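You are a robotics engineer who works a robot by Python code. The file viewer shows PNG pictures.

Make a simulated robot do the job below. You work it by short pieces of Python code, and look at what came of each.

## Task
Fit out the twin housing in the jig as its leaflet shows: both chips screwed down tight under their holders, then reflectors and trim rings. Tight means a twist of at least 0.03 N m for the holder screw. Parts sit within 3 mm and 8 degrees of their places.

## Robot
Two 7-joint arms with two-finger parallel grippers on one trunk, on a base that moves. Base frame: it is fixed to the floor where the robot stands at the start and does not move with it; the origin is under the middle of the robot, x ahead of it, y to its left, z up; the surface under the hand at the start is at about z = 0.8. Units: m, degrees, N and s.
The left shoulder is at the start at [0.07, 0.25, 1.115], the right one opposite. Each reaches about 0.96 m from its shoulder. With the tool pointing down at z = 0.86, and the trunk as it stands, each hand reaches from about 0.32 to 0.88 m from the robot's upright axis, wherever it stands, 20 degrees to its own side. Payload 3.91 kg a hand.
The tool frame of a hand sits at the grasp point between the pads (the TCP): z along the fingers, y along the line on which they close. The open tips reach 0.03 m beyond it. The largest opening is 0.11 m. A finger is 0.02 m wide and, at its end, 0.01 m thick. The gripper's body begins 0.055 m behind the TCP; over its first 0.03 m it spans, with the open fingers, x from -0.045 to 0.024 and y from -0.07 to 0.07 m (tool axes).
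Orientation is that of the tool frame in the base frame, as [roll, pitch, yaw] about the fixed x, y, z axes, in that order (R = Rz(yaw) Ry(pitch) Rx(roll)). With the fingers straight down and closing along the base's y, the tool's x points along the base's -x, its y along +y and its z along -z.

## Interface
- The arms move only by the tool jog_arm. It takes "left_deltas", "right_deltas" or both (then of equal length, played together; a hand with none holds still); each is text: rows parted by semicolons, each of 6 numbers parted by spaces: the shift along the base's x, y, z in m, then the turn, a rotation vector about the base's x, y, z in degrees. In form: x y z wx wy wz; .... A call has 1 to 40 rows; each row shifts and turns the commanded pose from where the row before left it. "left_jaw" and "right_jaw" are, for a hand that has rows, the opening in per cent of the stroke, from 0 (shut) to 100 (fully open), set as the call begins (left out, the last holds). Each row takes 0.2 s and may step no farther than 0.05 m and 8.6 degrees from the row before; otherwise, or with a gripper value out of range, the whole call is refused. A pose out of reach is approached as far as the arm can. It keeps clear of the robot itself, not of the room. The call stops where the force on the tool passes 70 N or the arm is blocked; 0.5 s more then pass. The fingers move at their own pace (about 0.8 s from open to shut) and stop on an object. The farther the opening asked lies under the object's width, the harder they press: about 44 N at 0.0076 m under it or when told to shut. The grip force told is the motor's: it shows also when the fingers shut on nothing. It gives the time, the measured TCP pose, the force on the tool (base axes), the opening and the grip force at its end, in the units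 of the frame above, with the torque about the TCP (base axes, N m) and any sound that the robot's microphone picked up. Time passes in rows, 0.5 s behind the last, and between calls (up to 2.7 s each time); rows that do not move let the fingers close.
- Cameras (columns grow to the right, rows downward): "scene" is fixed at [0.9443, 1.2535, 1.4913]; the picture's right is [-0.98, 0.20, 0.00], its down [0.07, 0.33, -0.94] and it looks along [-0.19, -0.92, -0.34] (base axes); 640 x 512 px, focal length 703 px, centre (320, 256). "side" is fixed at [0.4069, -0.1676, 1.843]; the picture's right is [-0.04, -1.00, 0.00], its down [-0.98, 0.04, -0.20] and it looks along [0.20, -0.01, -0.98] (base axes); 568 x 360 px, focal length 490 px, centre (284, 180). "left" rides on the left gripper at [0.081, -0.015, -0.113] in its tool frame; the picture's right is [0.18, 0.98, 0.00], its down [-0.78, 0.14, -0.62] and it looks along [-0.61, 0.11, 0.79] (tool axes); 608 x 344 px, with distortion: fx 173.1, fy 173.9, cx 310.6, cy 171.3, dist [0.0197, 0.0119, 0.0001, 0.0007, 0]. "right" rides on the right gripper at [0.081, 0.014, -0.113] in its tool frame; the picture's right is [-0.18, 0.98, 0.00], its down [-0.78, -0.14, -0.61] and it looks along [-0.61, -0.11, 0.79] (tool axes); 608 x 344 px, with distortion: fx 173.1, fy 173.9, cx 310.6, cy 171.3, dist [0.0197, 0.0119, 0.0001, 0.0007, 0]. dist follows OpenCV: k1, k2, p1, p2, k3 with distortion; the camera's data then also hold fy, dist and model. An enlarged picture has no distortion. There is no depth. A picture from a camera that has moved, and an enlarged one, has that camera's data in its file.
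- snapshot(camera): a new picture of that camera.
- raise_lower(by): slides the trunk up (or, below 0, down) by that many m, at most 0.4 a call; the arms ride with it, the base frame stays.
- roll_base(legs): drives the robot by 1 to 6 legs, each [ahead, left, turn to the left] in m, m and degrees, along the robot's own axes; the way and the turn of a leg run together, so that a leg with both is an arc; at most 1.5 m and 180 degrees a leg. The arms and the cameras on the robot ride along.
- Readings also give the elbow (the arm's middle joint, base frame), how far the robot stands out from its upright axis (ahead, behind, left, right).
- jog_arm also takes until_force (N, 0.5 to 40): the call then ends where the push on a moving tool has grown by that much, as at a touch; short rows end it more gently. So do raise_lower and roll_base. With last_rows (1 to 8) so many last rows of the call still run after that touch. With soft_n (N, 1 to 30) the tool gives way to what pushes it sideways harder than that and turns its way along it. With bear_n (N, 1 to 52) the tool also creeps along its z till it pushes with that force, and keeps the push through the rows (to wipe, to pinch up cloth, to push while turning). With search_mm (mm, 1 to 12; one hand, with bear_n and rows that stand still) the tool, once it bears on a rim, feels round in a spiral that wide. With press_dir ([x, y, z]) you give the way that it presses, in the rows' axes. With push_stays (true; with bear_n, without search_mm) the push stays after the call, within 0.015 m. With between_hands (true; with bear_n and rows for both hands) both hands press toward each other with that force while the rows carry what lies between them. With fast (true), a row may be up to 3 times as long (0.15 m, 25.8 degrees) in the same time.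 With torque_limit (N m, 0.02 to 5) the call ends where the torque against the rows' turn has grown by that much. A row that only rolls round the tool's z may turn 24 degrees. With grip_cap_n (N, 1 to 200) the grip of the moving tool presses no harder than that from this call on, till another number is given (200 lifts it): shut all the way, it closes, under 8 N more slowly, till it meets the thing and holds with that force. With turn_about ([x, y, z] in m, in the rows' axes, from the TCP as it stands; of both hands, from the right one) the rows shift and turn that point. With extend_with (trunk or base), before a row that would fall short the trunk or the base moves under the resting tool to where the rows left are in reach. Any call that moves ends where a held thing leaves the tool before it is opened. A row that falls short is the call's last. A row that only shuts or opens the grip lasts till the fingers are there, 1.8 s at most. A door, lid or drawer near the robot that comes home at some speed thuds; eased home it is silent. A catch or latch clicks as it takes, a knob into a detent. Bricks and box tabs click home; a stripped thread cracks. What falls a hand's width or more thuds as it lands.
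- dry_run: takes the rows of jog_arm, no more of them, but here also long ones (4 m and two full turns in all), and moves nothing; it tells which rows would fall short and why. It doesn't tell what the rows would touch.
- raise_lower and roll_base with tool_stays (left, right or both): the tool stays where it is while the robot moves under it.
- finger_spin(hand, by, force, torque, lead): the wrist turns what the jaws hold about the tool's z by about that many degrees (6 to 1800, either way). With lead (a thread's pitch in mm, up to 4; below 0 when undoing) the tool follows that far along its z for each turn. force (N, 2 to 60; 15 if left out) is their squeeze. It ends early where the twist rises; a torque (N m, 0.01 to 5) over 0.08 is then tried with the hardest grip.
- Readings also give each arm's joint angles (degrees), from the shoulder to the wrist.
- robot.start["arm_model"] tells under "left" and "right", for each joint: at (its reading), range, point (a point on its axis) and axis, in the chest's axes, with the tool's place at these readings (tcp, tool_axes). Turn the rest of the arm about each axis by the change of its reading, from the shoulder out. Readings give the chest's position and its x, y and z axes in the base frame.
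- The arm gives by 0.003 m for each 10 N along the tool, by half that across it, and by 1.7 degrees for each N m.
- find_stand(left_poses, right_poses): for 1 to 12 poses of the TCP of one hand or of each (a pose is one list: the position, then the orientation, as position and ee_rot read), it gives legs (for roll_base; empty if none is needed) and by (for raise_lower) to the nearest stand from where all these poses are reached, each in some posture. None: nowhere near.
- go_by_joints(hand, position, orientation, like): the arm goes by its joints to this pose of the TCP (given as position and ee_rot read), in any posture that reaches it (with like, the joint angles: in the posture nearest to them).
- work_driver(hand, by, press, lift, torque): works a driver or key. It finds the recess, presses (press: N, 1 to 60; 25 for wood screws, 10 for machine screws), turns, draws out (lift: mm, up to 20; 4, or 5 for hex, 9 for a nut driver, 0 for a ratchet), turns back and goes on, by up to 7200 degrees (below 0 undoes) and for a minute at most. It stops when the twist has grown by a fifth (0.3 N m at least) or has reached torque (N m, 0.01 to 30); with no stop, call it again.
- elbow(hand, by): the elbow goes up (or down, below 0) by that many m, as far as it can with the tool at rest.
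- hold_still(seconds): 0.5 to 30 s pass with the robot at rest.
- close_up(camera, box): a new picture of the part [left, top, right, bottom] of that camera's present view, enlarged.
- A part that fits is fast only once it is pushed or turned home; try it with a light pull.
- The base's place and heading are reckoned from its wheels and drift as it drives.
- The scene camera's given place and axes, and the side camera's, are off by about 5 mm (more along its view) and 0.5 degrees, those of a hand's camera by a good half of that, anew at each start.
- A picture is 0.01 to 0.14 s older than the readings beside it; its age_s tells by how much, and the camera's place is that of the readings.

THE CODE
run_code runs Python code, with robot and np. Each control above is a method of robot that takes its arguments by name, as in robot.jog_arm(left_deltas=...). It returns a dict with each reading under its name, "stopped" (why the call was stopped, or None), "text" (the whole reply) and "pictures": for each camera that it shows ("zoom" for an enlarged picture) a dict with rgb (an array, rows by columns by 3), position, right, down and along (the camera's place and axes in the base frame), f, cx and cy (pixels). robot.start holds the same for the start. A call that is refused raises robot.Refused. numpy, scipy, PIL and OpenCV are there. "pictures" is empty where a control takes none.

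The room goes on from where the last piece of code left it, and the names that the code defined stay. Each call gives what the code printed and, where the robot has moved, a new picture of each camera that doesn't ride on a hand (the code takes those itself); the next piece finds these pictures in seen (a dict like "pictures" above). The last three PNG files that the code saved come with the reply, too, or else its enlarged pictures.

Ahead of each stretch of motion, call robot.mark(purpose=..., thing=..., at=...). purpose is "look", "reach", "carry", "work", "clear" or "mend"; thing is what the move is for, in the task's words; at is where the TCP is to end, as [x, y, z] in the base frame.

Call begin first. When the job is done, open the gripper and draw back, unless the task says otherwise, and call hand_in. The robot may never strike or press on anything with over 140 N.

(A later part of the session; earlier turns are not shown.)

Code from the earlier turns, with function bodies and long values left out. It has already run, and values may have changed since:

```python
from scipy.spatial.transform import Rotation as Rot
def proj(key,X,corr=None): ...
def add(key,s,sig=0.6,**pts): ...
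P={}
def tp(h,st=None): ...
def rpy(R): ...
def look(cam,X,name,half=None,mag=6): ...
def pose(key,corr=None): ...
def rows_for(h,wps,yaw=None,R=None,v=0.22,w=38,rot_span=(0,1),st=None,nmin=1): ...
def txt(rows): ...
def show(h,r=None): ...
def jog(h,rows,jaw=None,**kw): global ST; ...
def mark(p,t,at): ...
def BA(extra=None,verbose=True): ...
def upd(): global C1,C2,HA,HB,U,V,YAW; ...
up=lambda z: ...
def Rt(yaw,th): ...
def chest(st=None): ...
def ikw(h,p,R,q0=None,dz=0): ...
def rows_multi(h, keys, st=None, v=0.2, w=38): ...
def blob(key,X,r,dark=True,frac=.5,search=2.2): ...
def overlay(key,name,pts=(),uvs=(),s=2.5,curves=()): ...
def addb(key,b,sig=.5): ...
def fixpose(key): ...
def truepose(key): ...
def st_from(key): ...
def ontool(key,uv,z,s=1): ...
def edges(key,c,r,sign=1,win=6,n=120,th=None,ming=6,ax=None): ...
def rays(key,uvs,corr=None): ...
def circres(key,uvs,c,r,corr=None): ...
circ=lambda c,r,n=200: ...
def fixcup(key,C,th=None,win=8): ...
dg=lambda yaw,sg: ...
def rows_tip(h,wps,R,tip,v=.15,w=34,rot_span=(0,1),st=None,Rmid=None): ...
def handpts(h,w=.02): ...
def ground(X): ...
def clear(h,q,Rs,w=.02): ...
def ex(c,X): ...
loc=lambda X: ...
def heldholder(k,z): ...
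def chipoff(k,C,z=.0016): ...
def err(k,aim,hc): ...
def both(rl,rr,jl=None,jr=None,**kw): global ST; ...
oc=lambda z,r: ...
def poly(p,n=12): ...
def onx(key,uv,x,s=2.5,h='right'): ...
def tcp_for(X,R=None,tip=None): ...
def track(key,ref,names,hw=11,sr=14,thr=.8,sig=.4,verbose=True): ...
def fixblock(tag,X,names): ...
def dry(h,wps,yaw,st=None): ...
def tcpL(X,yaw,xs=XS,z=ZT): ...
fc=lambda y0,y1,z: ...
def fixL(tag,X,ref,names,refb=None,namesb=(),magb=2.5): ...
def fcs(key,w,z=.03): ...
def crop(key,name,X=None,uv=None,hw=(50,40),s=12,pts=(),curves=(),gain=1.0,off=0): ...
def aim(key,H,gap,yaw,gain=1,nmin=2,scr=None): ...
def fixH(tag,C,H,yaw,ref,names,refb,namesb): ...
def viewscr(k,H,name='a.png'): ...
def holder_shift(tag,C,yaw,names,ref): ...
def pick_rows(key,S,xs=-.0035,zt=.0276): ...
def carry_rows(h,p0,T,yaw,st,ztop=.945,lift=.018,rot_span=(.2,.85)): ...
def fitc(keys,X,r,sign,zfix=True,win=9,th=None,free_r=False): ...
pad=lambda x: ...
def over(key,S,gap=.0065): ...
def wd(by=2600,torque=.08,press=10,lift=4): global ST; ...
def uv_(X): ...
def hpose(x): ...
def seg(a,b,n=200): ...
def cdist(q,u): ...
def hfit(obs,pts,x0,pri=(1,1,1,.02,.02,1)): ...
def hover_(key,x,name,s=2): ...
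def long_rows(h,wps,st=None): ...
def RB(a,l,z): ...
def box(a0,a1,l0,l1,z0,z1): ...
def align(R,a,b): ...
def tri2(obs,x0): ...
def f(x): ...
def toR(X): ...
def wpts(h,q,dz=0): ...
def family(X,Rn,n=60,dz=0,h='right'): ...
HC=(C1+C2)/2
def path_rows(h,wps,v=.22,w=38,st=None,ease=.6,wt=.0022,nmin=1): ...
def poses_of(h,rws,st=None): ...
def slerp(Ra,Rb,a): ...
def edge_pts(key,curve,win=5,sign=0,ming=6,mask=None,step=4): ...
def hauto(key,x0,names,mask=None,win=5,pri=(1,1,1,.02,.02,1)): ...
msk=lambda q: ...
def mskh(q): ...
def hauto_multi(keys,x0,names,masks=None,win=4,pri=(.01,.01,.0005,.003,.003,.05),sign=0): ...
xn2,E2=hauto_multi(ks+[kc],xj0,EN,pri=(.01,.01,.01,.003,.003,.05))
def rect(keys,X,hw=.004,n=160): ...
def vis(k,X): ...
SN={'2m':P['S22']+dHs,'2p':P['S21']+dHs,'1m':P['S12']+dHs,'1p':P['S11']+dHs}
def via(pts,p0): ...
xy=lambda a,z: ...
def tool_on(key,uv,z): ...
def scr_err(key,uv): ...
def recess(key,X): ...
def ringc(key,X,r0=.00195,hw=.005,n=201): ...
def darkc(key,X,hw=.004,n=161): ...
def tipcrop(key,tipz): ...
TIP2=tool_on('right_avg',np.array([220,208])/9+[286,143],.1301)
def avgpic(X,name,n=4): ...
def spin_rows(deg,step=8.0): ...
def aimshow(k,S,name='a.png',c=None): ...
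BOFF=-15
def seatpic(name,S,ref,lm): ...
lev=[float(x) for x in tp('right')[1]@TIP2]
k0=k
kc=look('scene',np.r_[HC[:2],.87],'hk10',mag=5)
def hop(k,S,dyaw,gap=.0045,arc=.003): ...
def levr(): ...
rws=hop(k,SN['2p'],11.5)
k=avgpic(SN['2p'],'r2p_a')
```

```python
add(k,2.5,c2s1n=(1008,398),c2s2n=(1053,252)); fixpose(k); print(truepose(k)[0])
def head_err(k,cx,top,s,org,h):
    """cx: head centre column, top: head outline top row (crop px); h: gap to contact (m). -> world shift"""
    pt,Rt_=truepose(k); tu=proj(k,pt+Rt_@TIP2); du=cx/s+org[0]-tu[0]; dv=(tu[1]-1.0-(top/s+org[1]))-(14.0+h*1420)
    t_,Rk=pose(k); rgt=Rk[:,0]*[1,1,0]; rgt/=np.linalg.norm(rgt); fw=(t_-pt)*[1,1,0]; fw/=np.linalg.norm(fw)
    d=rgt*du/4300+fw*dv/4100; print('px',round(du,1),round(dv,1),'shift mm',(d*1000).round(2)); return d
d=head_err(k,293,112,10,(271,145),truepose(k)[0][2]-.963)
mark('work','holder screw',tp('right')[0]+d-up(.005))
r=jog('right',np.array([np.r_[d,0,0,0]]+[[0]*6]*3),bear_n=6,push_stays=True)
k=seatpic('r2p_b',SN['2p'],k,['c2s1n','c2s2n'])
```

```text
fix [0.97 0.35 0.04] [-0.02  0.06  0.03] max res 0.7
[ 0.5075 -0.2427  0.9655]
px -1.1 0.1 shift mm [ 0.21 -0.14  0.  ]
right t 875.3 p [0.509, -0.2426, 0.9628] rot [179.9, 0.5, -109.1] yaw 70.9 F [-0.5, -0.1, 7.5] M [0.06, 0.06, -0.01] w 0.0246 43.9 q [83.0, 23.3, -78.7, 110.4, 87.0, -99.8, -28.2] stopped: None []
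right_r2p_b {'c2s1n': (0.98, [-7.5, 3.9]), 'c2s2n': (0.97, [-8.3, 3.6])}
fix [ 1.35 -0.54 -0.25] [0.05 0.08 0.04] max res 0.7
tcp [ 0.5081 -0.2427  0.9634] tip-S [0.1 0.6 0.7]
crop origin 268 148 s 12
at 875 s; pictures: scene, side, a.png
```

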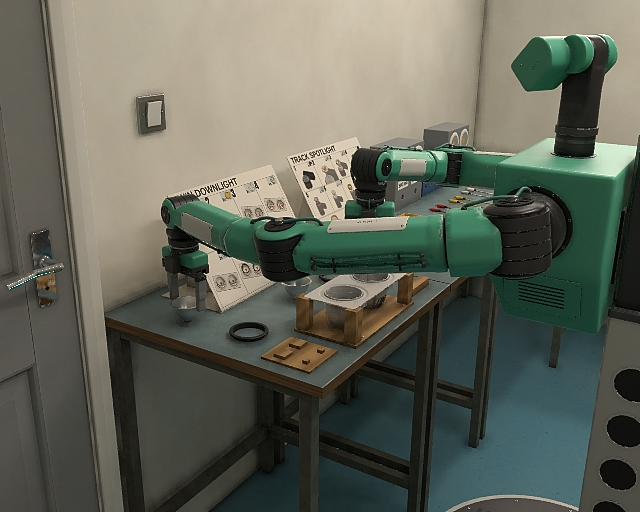

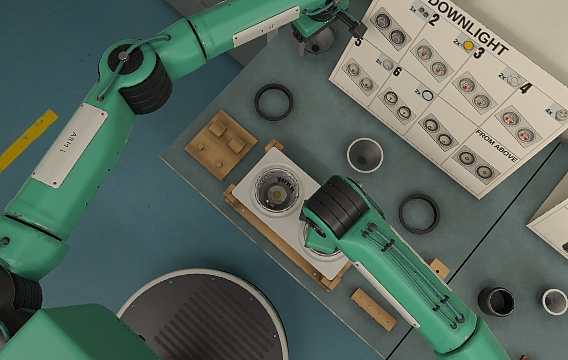

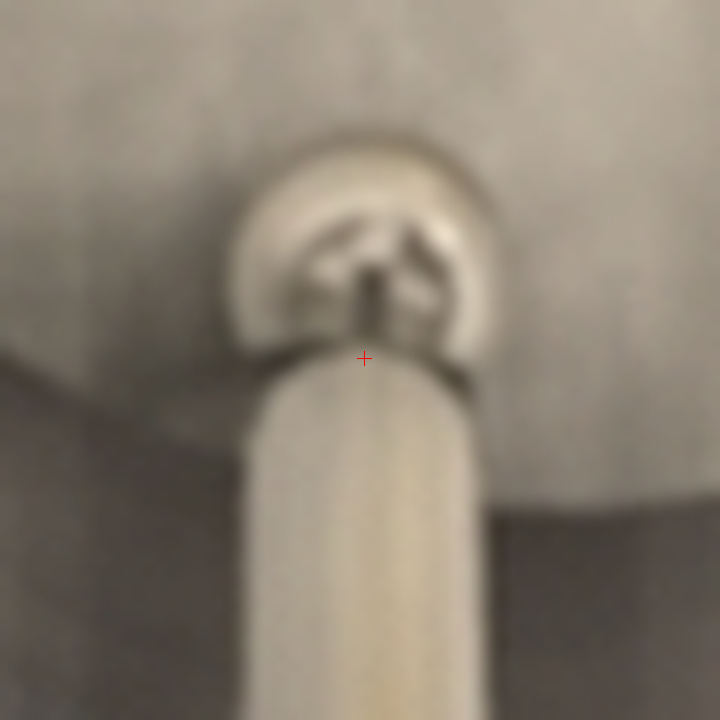

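```python
d=head_err(k,366,135,12,(268,148),0)
rws=np.array([np.r_[d/2,0,0,-.5]]*2+[[0,0,0,0,0,-.5]]*2+[[0,0,0,0,0,-1.5]]*26)
r=jog('right',rws,bear_n=6,push_stays=True,torque_limit=.1,turn_about=levr())
k0=k; k=avgpic(SN['2p'],'r2p_c'); pt,Rt_=truepose(k); crop(k,'a.png',X=pt+Rt_@TIP2,hw=(30,30),s=12,gain=1.8,pts=[pt+Rt_@TIP2]);
```

```text
px 0.2 3.7 shift mm [-0.45 -0.77  0.  ]
right t 881.8 p [0.5086, -0.2423, 0.9631] rot [-179.8, 0.3, -150.0] yaw 30.0 F [-1.6, 0.1, 6.7] M [0.03, 0.1, 0.04] w 0.0246 43.9 q [81.9, 23.1, -77.4, 110.7, 85.9, -101.1, 12.7] stopped: None []
crop origin 268 151 s 12
at 882 s; pictures: scene, side, a.png
```

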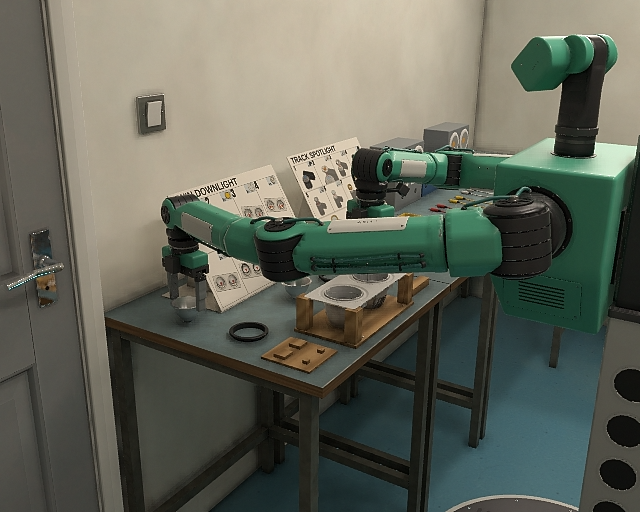

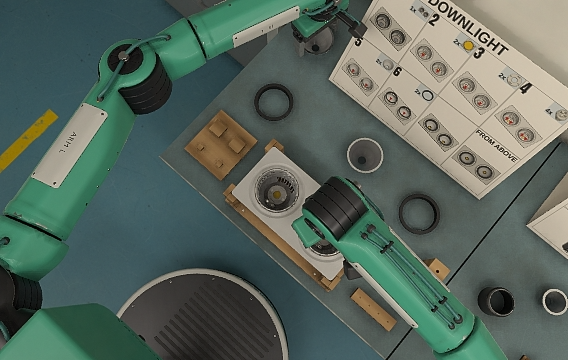

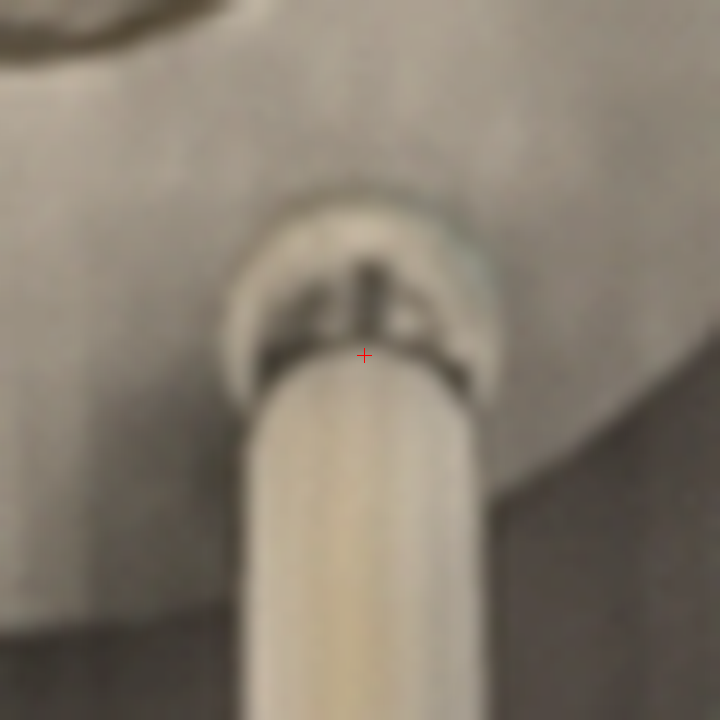

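```python
t_,Rk=pose(k); fw=(t_-pt)*[1,1,0]; fw/=np.linalg.norm(fw); d=-fw*.0002
rws=np.array([np.r_[d/2,0,0,-4]]*2+[[0,0,0,0,0,-5.5]]*6+[[0,0,0,0,0,-3]]*2+[[0,0,0,0,0,-1.5]]*22)
r=jog('right',rws,bear_n=10,push_stays=True,torque_limit=.1,turn_about=levr())
k0=k; k=avgpic(SN['2p'],'r2p_d'); pt,Rt_=truepose(k); crop(k,'a.png',X=pt+Rt_@TIP2,hw=(30,30),s=12,gain=1.8,pts=[pt+Rt_@TIP2]);
```

```text
right t 889.1 p [0.5081, -0.2431, 0.9614] rot [179.9, 0.6, 130.3] yaw -49.7 F [-1.1, 1.1, 8.0] M [0.1, 0.02, 0.05] w 0.0246 44.2 q [78.8, 22.4, -74.3, 111.0, 83.5, -104.1, 92.4] stopped: None []
crop origin 283 145 s 12
at 889 s; pictures: scene, side, a.png
```

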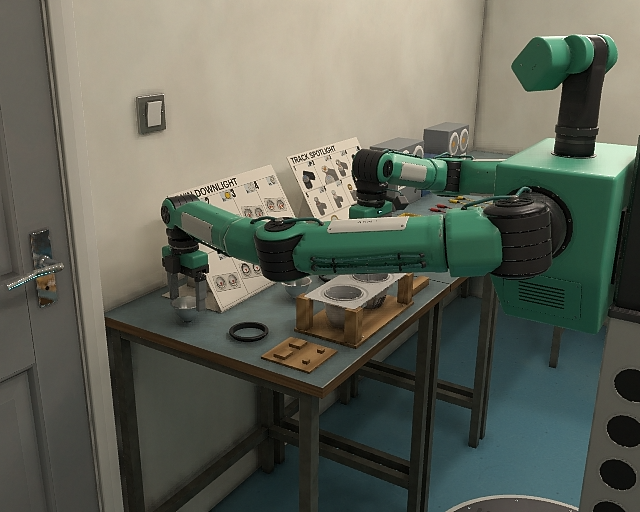

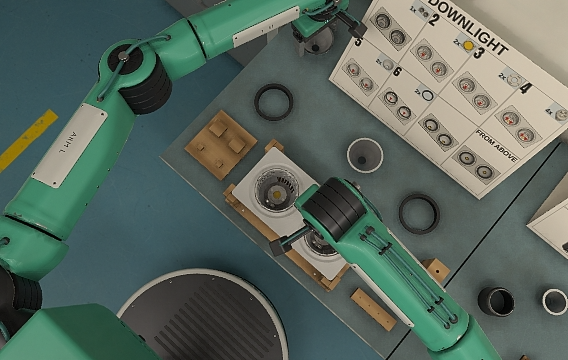

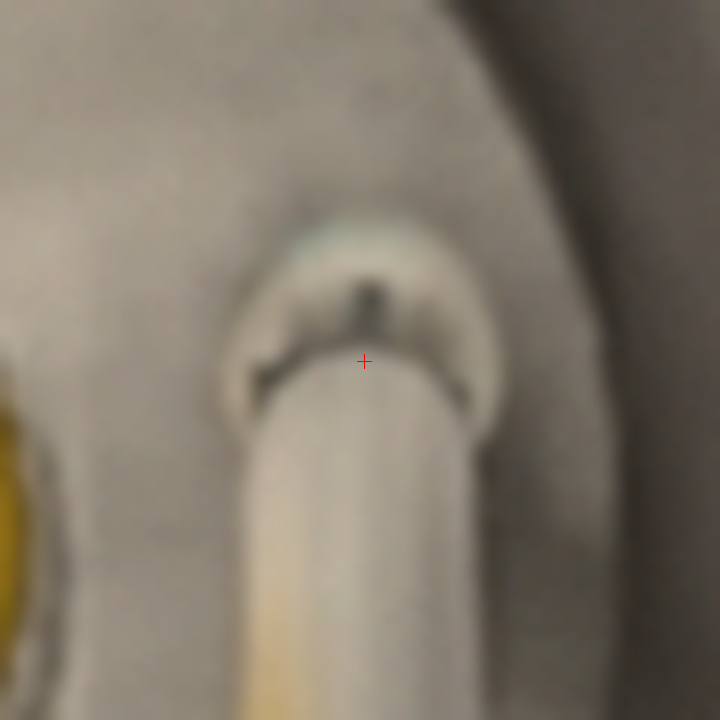

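```python
r=jog('right',np.array([[0,0,0,0,0,-2.]]*36),bear_n=10,push_stays=True,torque_limit=.08,turn_about=levr())
k0=k; k=avgpic(SN['2p'],'r2p_e'); pt,Rt_=truepose(k); crop(k,'a.png',X=pt+Rt_@TIP2,hw=(30,30),s=12,gain=1.8,pts=[pt+Rt_@TIP2]);
```

```text
right t 899.9 p [0.5086, -0.2431, 0.9614] rot [179.9, 0.3, 58.2] yaw -121.8 F [0.1, 0.2, 8.9] M [0.04, 0.09, 0.1] w 0.0246 44.5 q [75.4, 21.2, -70.4, 110.6, 81.4, -108.1, 163.8] stopped: None []
crop origin 280 139 s 12
at 900 s; pictures: scene, side, a.png
```

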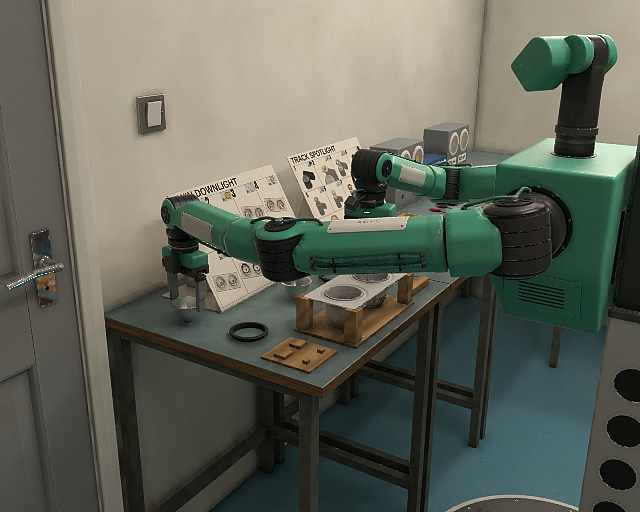

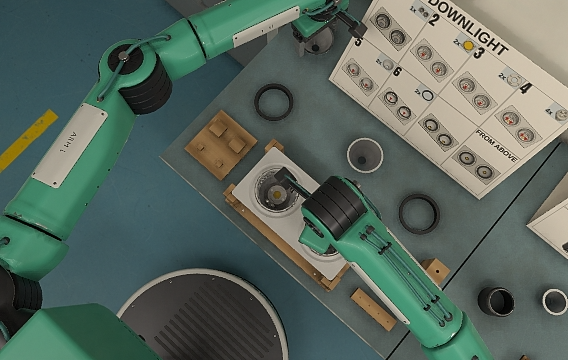

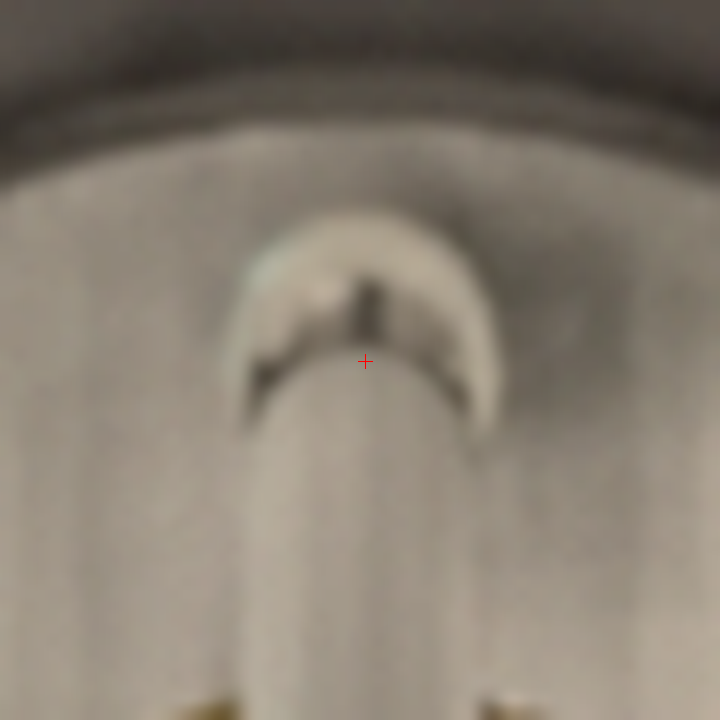

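```python
for i in range(2):
    ST=robot.hold_still(seconds=1.0); show('right'); print(ST['left_moment'],ST['left_force'])
```

```text
right t 900.9 p [0.5086, -0.2431, 0.9614] rot [179.8, 0.3, 58.1] yaw -121.9 F [-1.4, -0.3, 8.9] M [0.06, 0.08, 0.09] w 0.0246 43.9 q [75.4, 21.2, -70.4, 110.6, 81.4, -108.0, 163.9] stopped: None []
[0.02, -0.02, 0.04] [0.0, -0.2, -0.3]
right t 901.9 p [0.5086, -0.2431, 0.9614] rot [179.8, 0.3, 58.1] yaw -121.9 F [-1.1, 0.2, 8.6] M [0.01, 0.06, 0.05] w 0.0246 42.9 q [75.4, 21.2, -70.4, 110.6, 81.4, -108.0, 163.9] stopped: None []
[-0.04, 0.01, 0.0] [0.8, 0.2, -0.7]
at 902 s; pictures: scene, side
```

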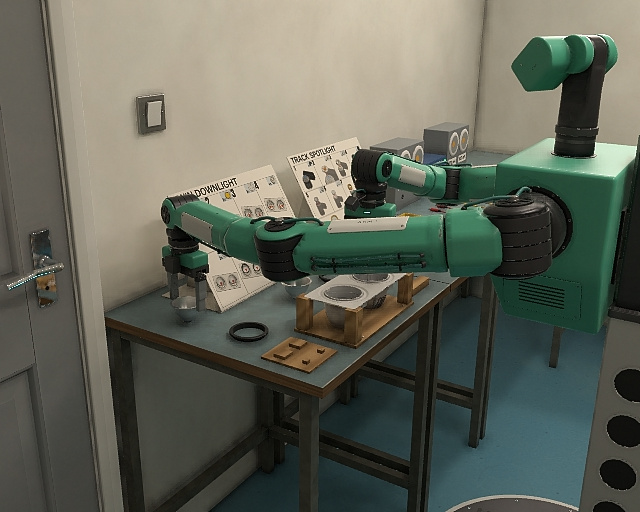

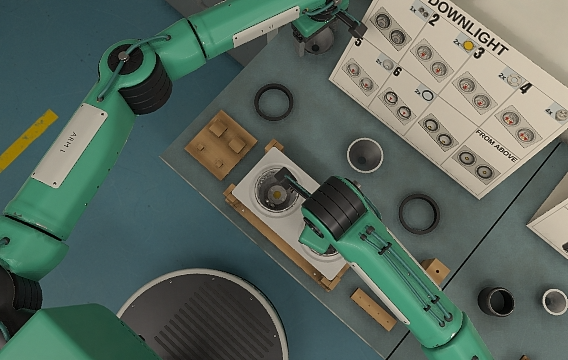

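```python
def unseat(back=6.5):
    mark('clear','holder screw',tp('right')[0]+up(.005))
    rws=np.array([[0,0,.0012,0,0,1.0]]*3+[[0,0,.0005,0,0,(back-3)/4]]*4+[[0,0,.0006,0,0,0]]*2+[[0]*6]*2)
    r=jog('right',rws,turn_about=levr())
    for i in range(3):
        if r['right_force'][2]>-2.2: break
        r=jog('right',np.array([[0,0,0,0,0,1.5 if r['right_moment'][2]>-.03 else -1.5]]+[[0]*6]*3),turn_about=levr())
    return r
r=unseat()
k=avgpic(SN['2p'],'r2p_f'); overlay(k,'b.png',[SN['2m'],SN['2p'],P['c2s1n'],P['c2s2n']],s=2.5)
e,c=aimshow(k,SN['2p'],c=SN['2p'])
```

```text
right t 904.2 p [0.5084, -0.2433, 0.9646] rot [-179.8, 0.3, 64.3] yaw -115.7 F [-0.2, 0.1, -0.2] M [-0.03, -0.02, 0.0] w 0.0246 43.5 q [83.8, 23.3, -79.9, 110.6, 87.0, -99.5, 158.7] stopped: None []
ring [ 0.5072 -0.2426  0.8326] screw-tip [ 0.18 -1.97  1.63]
crop origin 280 142 s 10
bit angle 49.5
at 904 s; pictures: scene, side, b.png, a.png
```

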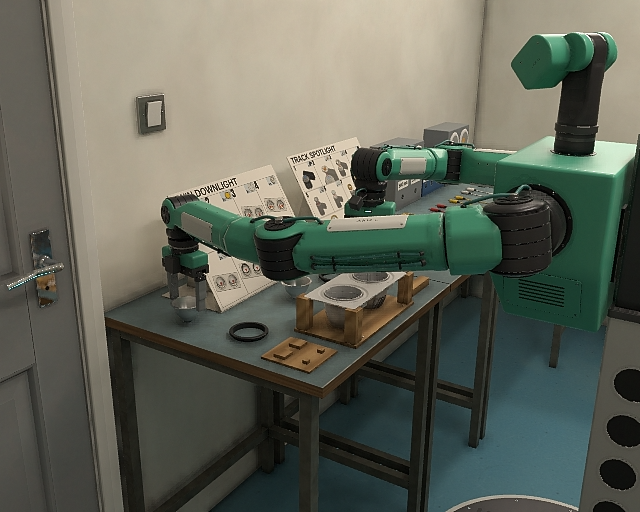

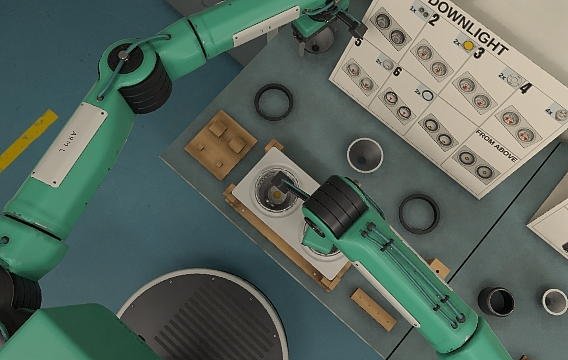

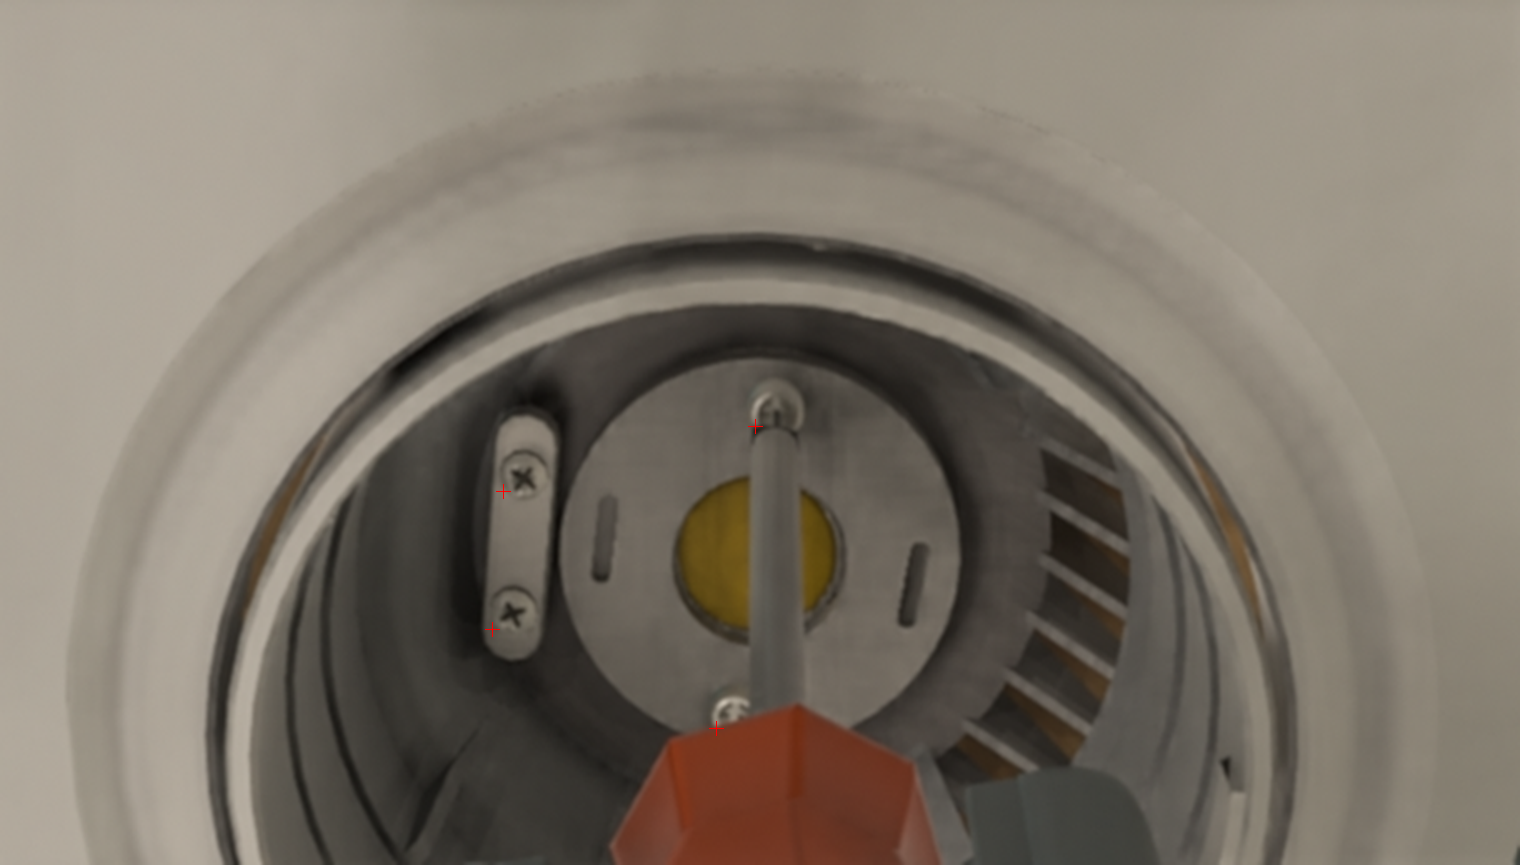

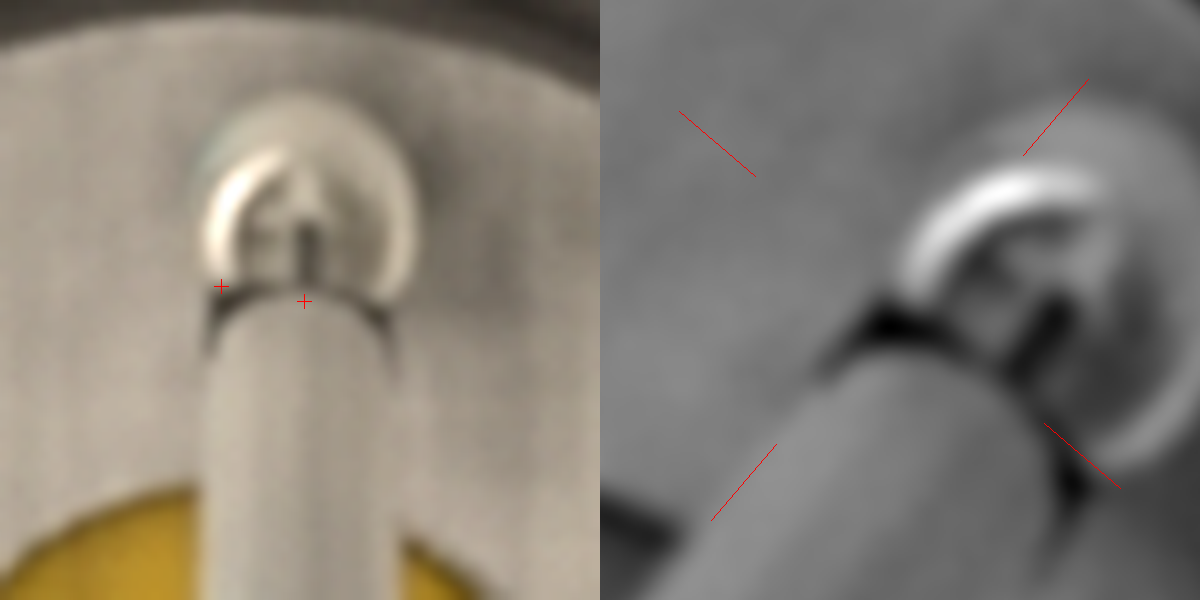

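```python
add(k,2.5,c2s1n=(523,478),c2s2n=(513,612)); fixpose(k); pt,Rt_=truepose(k); print(pt)
dyaw=299.7; Rn=Rot.from_euler('z',dyaw,degrees=True).as_matrix()@Rt_
T=SN['1m']+up(.0045)-Rn@TIP2; d=(T-pt)*[1,1,0]
base=rows_for('right',[np.r_[pt[:2],1.0],np.r_[(pt+d*.08)[:2],1.03],np.r_[(pt+d*.5)[:2],1.04],np.r_[(pt+d*.92)[:2],1.03],np.r_[T[:2],1.0],T],R=Rt_,st={'right_position':pt,'right_ee_rot':rpy(Rt_)},nmin=38)
wz=np.r_[.3,.7,np.ones(len(base)-4),.8,.4]; base[:,3:]=0; base[:,5]=wz/wz.sum()*dyaw; print(len(base),base[:,5].max())
dd=robot.dry_run(right_deltas=txt(base))['text']; print(dd)
if dd.startswith('every'):
    mark('mend','holder screw',T)
    r=jog('right',base)
    k=avgpic(SN['1m'],'r1m_a'); overlay(k,'b.png',[SN['1m'],SN['1p'],P['c1s1n'],P['c1s2n']],s=2.5)
    e,c=aimshow(k,SN['1m'],c=SN['1m'])
```

```text
fix [-1.44  1.1  -0.03] [-0.08 -0.1  -0.04] max res 1.5
[ 0.5068 -0.2435  0.9652]
38 8.279005524861878
every row is in reach
right t 912.1 p [0.5783, -0.1705, 0.9663] rot [179.9, 0.7, 4.2] yaw -175.8 F [-0.5, 0.5, -0.9] M [0.03, 0.01, -0.01] w 0.0246 43.7 q [86.3, 9.1, -83.1, 99.8, 87.5, -97.2, -137.4] stopped: None []
ring [ 0.5746 -0.1715  0.8326] screw-tip [-2.88 -0.01  2.95]
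crop origin 271 133 s 10
bit angle 79.4
at 912 s; pictures: scene, side, b.png, a.png
```

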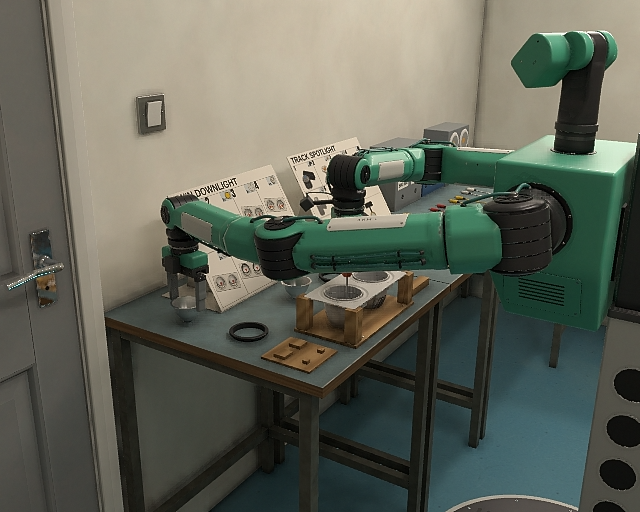

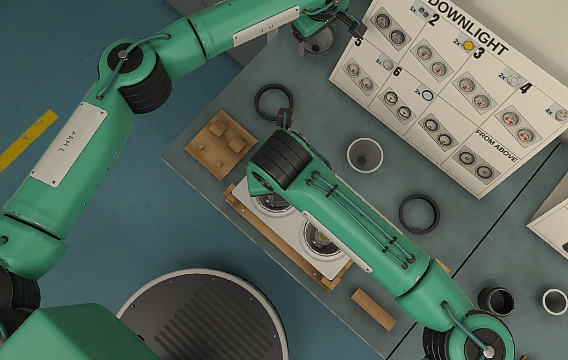

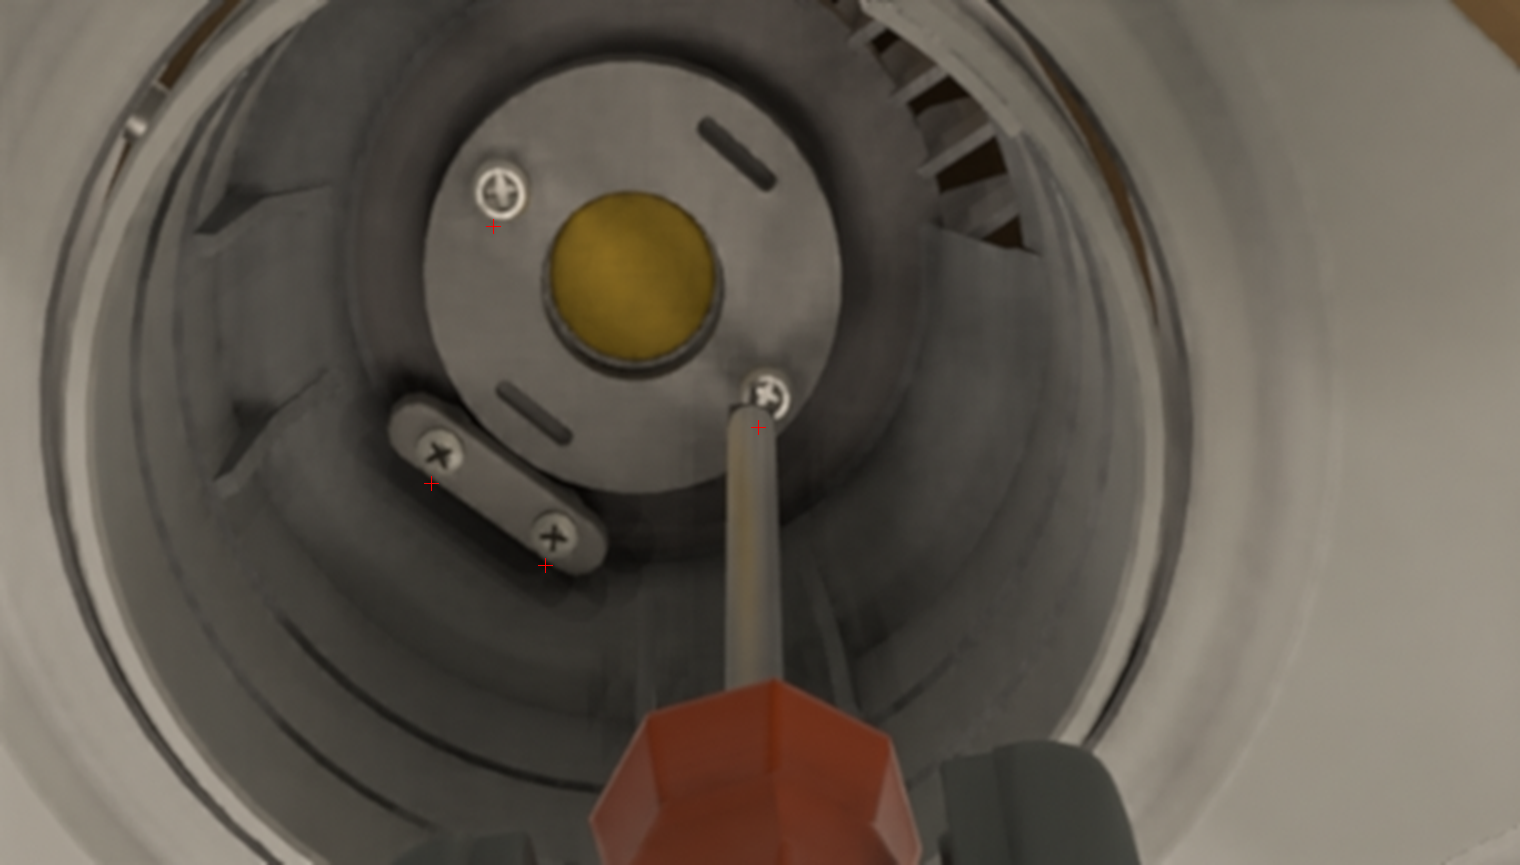

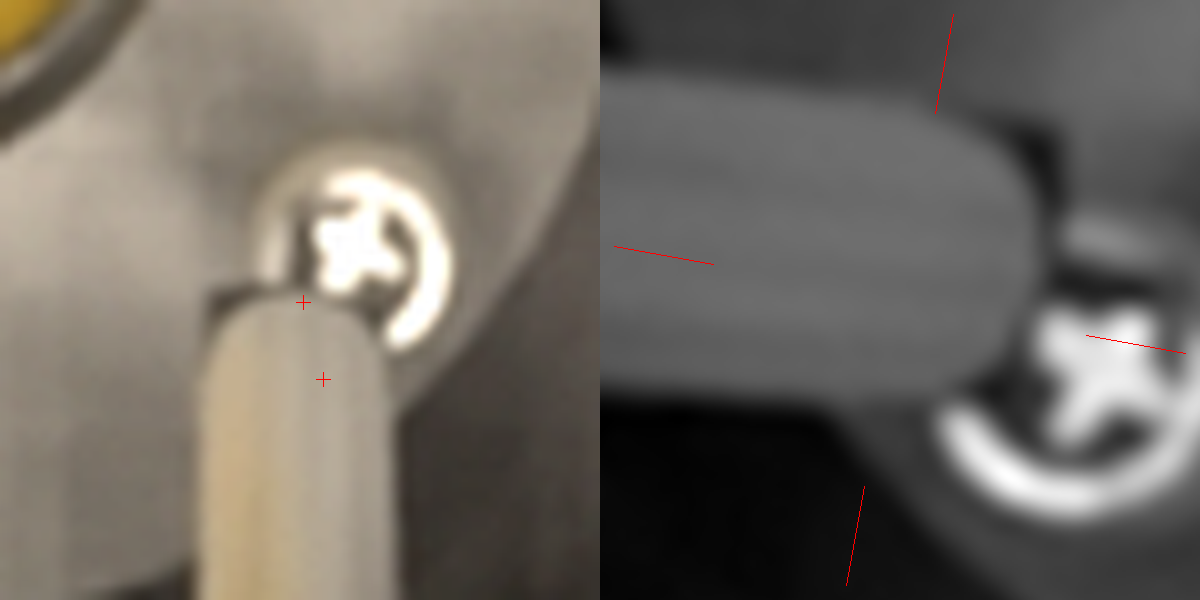

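```python
add(k,2.5,c1s1n=(440,453),c1s2n=(554,538)); fixpose(k); pt,Rt_=truepose(k); print(pt)
def ring_err(k,cx,cy,s,org,h,u0=-.3):
    pt,Rt_=truepose(k); tu=proj(k,pt+Rt_@TIP2)+[u0,0]; du=cx/s+org[0]-tu[0]; dv=tu[1]-(cy/s+org[1])-h*1420
    t_,Rk=pose(k); rgt=Rk[:,0]*[1,1,0]; rgt/=np.linalg.norm(rgt); fw=(t_-pt)*[1,1,0]; fw/=np.linalg.norm(fw)
    d=rgt*du/4300+fw*dv/4100; print('px',round(du,1),round(dv,1),'shift mm',(d*1000).round(2)); return d
d=ring_err(k,358,265,10,(271,133),pt[2]-.9632)
mark('work','holder screw',tp('right')[0]+d-up(.005))
r=jog('right',np.array([np.r_[d/2,0,0,0]]*2+[[0,0,-.001,0,0,0]]*7),until_force=2.5)
k=seatpic('r1m_b',SN['1m'],k,['c1s1n','c1s2n'])
```

```text
fix [-0.68  1.95  0.61] [-0.14 -0.04 -0.04] max res 1.0
[ 0.5758 -0.1695  0.9666]
px 5.7 -1.1 shift mm [-0.39 -1.3   0.  ]
right t 914.0 p [0.5767, -0.1717, 0.9631] rot [179.9, 0.6, 4.1] yaw -175.9 F [0.0, 0.4, -0.6] M [-0.02, -0.02, 0.05] w 0.0246 43.4 q [86.1, 9.3, -83.3, 99.9, 87.3, -97.1, -137.3] stopped: stopped in row 7 (right hand): the force on the tool changed by as much as was asked; the commanded pose now lies on the row's line, as far along as the tool got []
right_r1m_b {'c1s2n': (0.96, [1.3, -12.9])}
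fix [-0.27  2.15  0.64] [-0.16 -0.01 -0.02] max res 0.4
tcp [ 0.5753 -0.1708  0.9636] tip-S [ 0.  -0.1  0.9]
crop origin 274 130 s 12
at 914 s; pictures: scene, side, a.png
```

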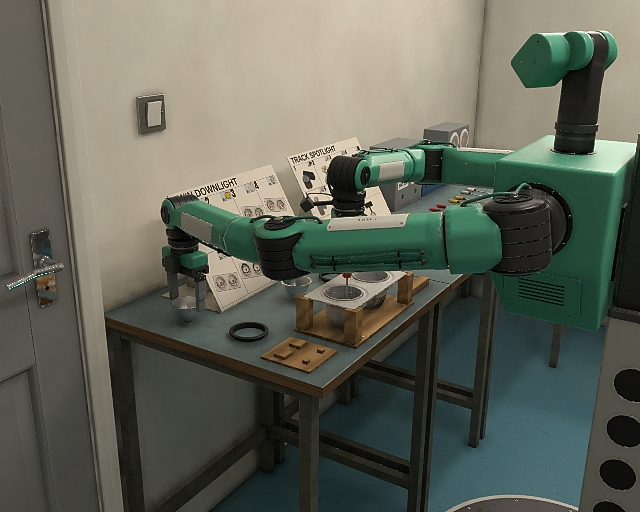

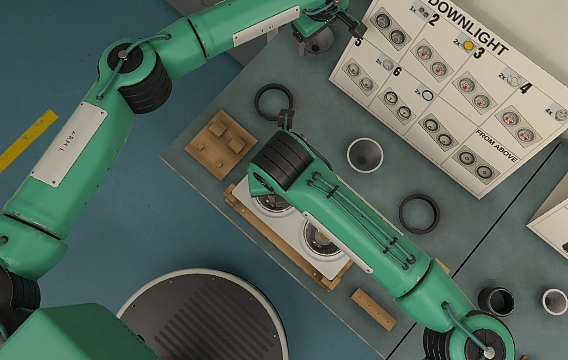

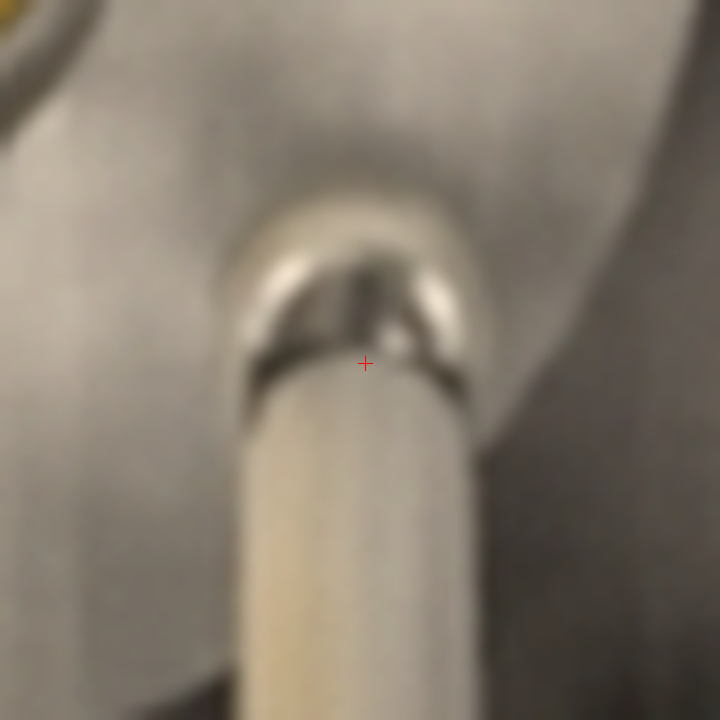

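```python
rws=np.array([[0,0,0,0,0,-1.]]*3+[[0,0,0,0,0,-2.5]]*3+[[0,0,0,0,0,-1.5]]*12+[[0,0,0,0,0,-3.]]*20)
r=jog('right',rws,bear_n=10,push_stays=True,torque_limit=.1,turn_about=levr())
def tippic(S,name):
    k=avgpic(S,name); pt,Rt_=truepose(k); crop(k,'a.png',X=pt+Rt_@TIP2,hw=(30,30),s=12,gain=1.8,pts=[pt+Rt_@TIP2]); print('bit',round((np.degrees(np.arctan2(Rt_[1,0],Rt_[0,0]))+BOFF)%90,1)); return k
k=tippic(SN['1m'],'r1m_c')
```

```text
right t 919.3 p [0.5771, -0.1717, 0.9618] rot [180.0, 0.6, -24.7] yaw 155.3 F [-1.2, 0.1, 0.3] M [0.02, 0.08, 0.06] w 0.0246 44.0 q [85.1, 9.4, -82.3, 99.7, 86.7, -97.7, -109.0] stopped: stopped in row 19 (right hand): the torque grew by the amount asked; the commanded pose is now the measured one []
crop origin 265 136 s 12
bit 50.4
at 919 s; pictures: scene, side, a.png
```

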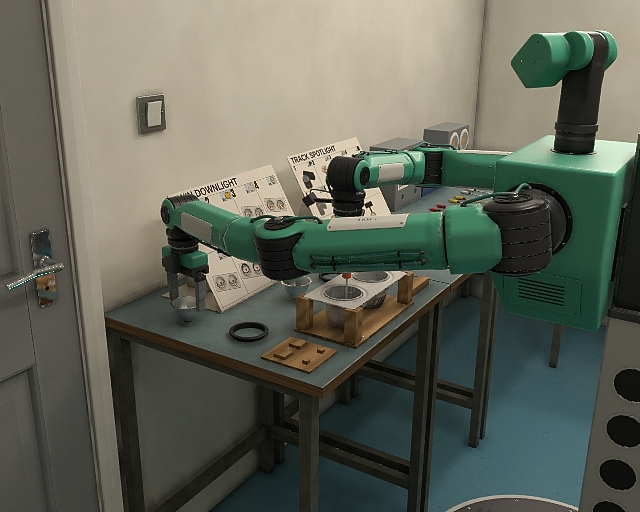

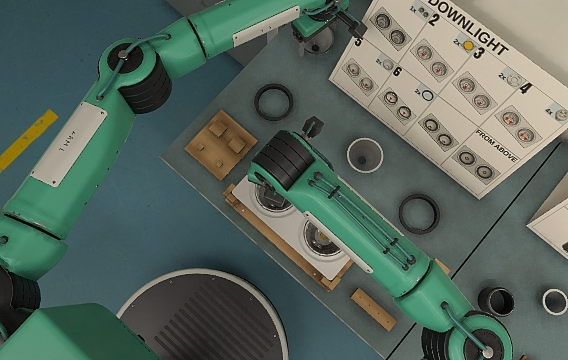

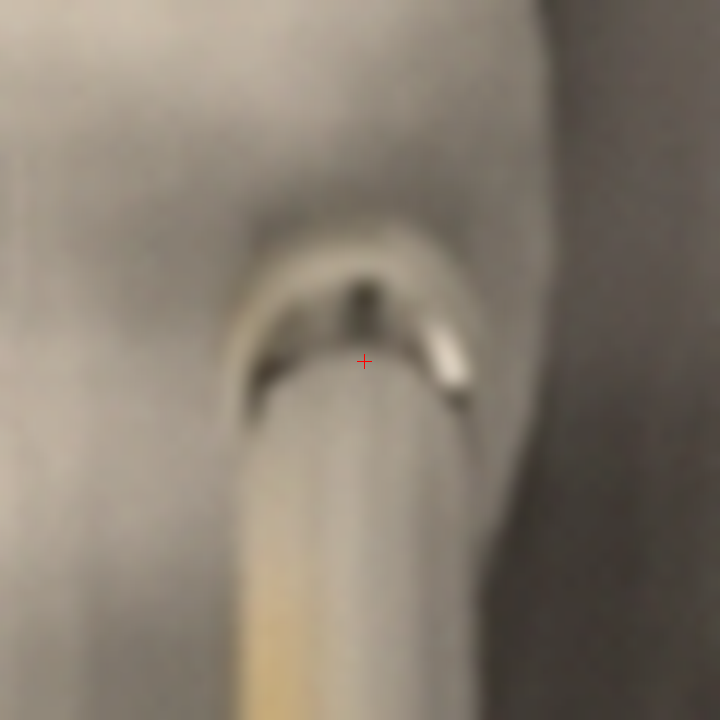

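```python
def unseat2(back=6.0):
    mark('clear','holder screw',tp('right')[0]+up(.004))
    rws=np.array([[0,0,.0003,0,0,1.0]]*3+[[0,0,.0005,0,0,(back-3)/3]]*3+[[0,0,.0008,0,0,0]]*2+[[0]*6]*2)
    r=jog('right',rws,turn_about=levr())
    for i in range(3):
        if r['right_force'][2]>-2.2: break
        r=jog('right',np.array([[0,0,0,0,0,1.5 if r['right_moment'][2]>-.03 else -1.5]]+[[0]*6]*3),turn_about=levr())
    return r
r=unseat2()
k=avgpic(SN['1m'],'r1m_d'); overlay(k,'b.png',[SN['1m'],SN['1p'],P['c1s1n'],P['c1s2n']],s=2.5)
e,c=aimshow(k,SN['1m'],c=SN['1m'])
```

```text
right t 921.5 p [0.5766, -0.1715, 0.966] rot [-179.9, 0.1, -18.9] yaw 161.1 F [0.0, 0.7, -0.9] M [0.05, -0.03, -0.02] w 0.0246 44.4 q [85.4, 9.5, -82.2, 100.2, 86.6, -97.7, -114.3] stopped: None []
ring [ 0.5746 -0.1715  0.8326] screw-tip [-2.73  0.77  1.95]
crop origin 268 133 s 10
bit angle 56.1
at 922 s; pictures: scene, side, b.png, a.png
```

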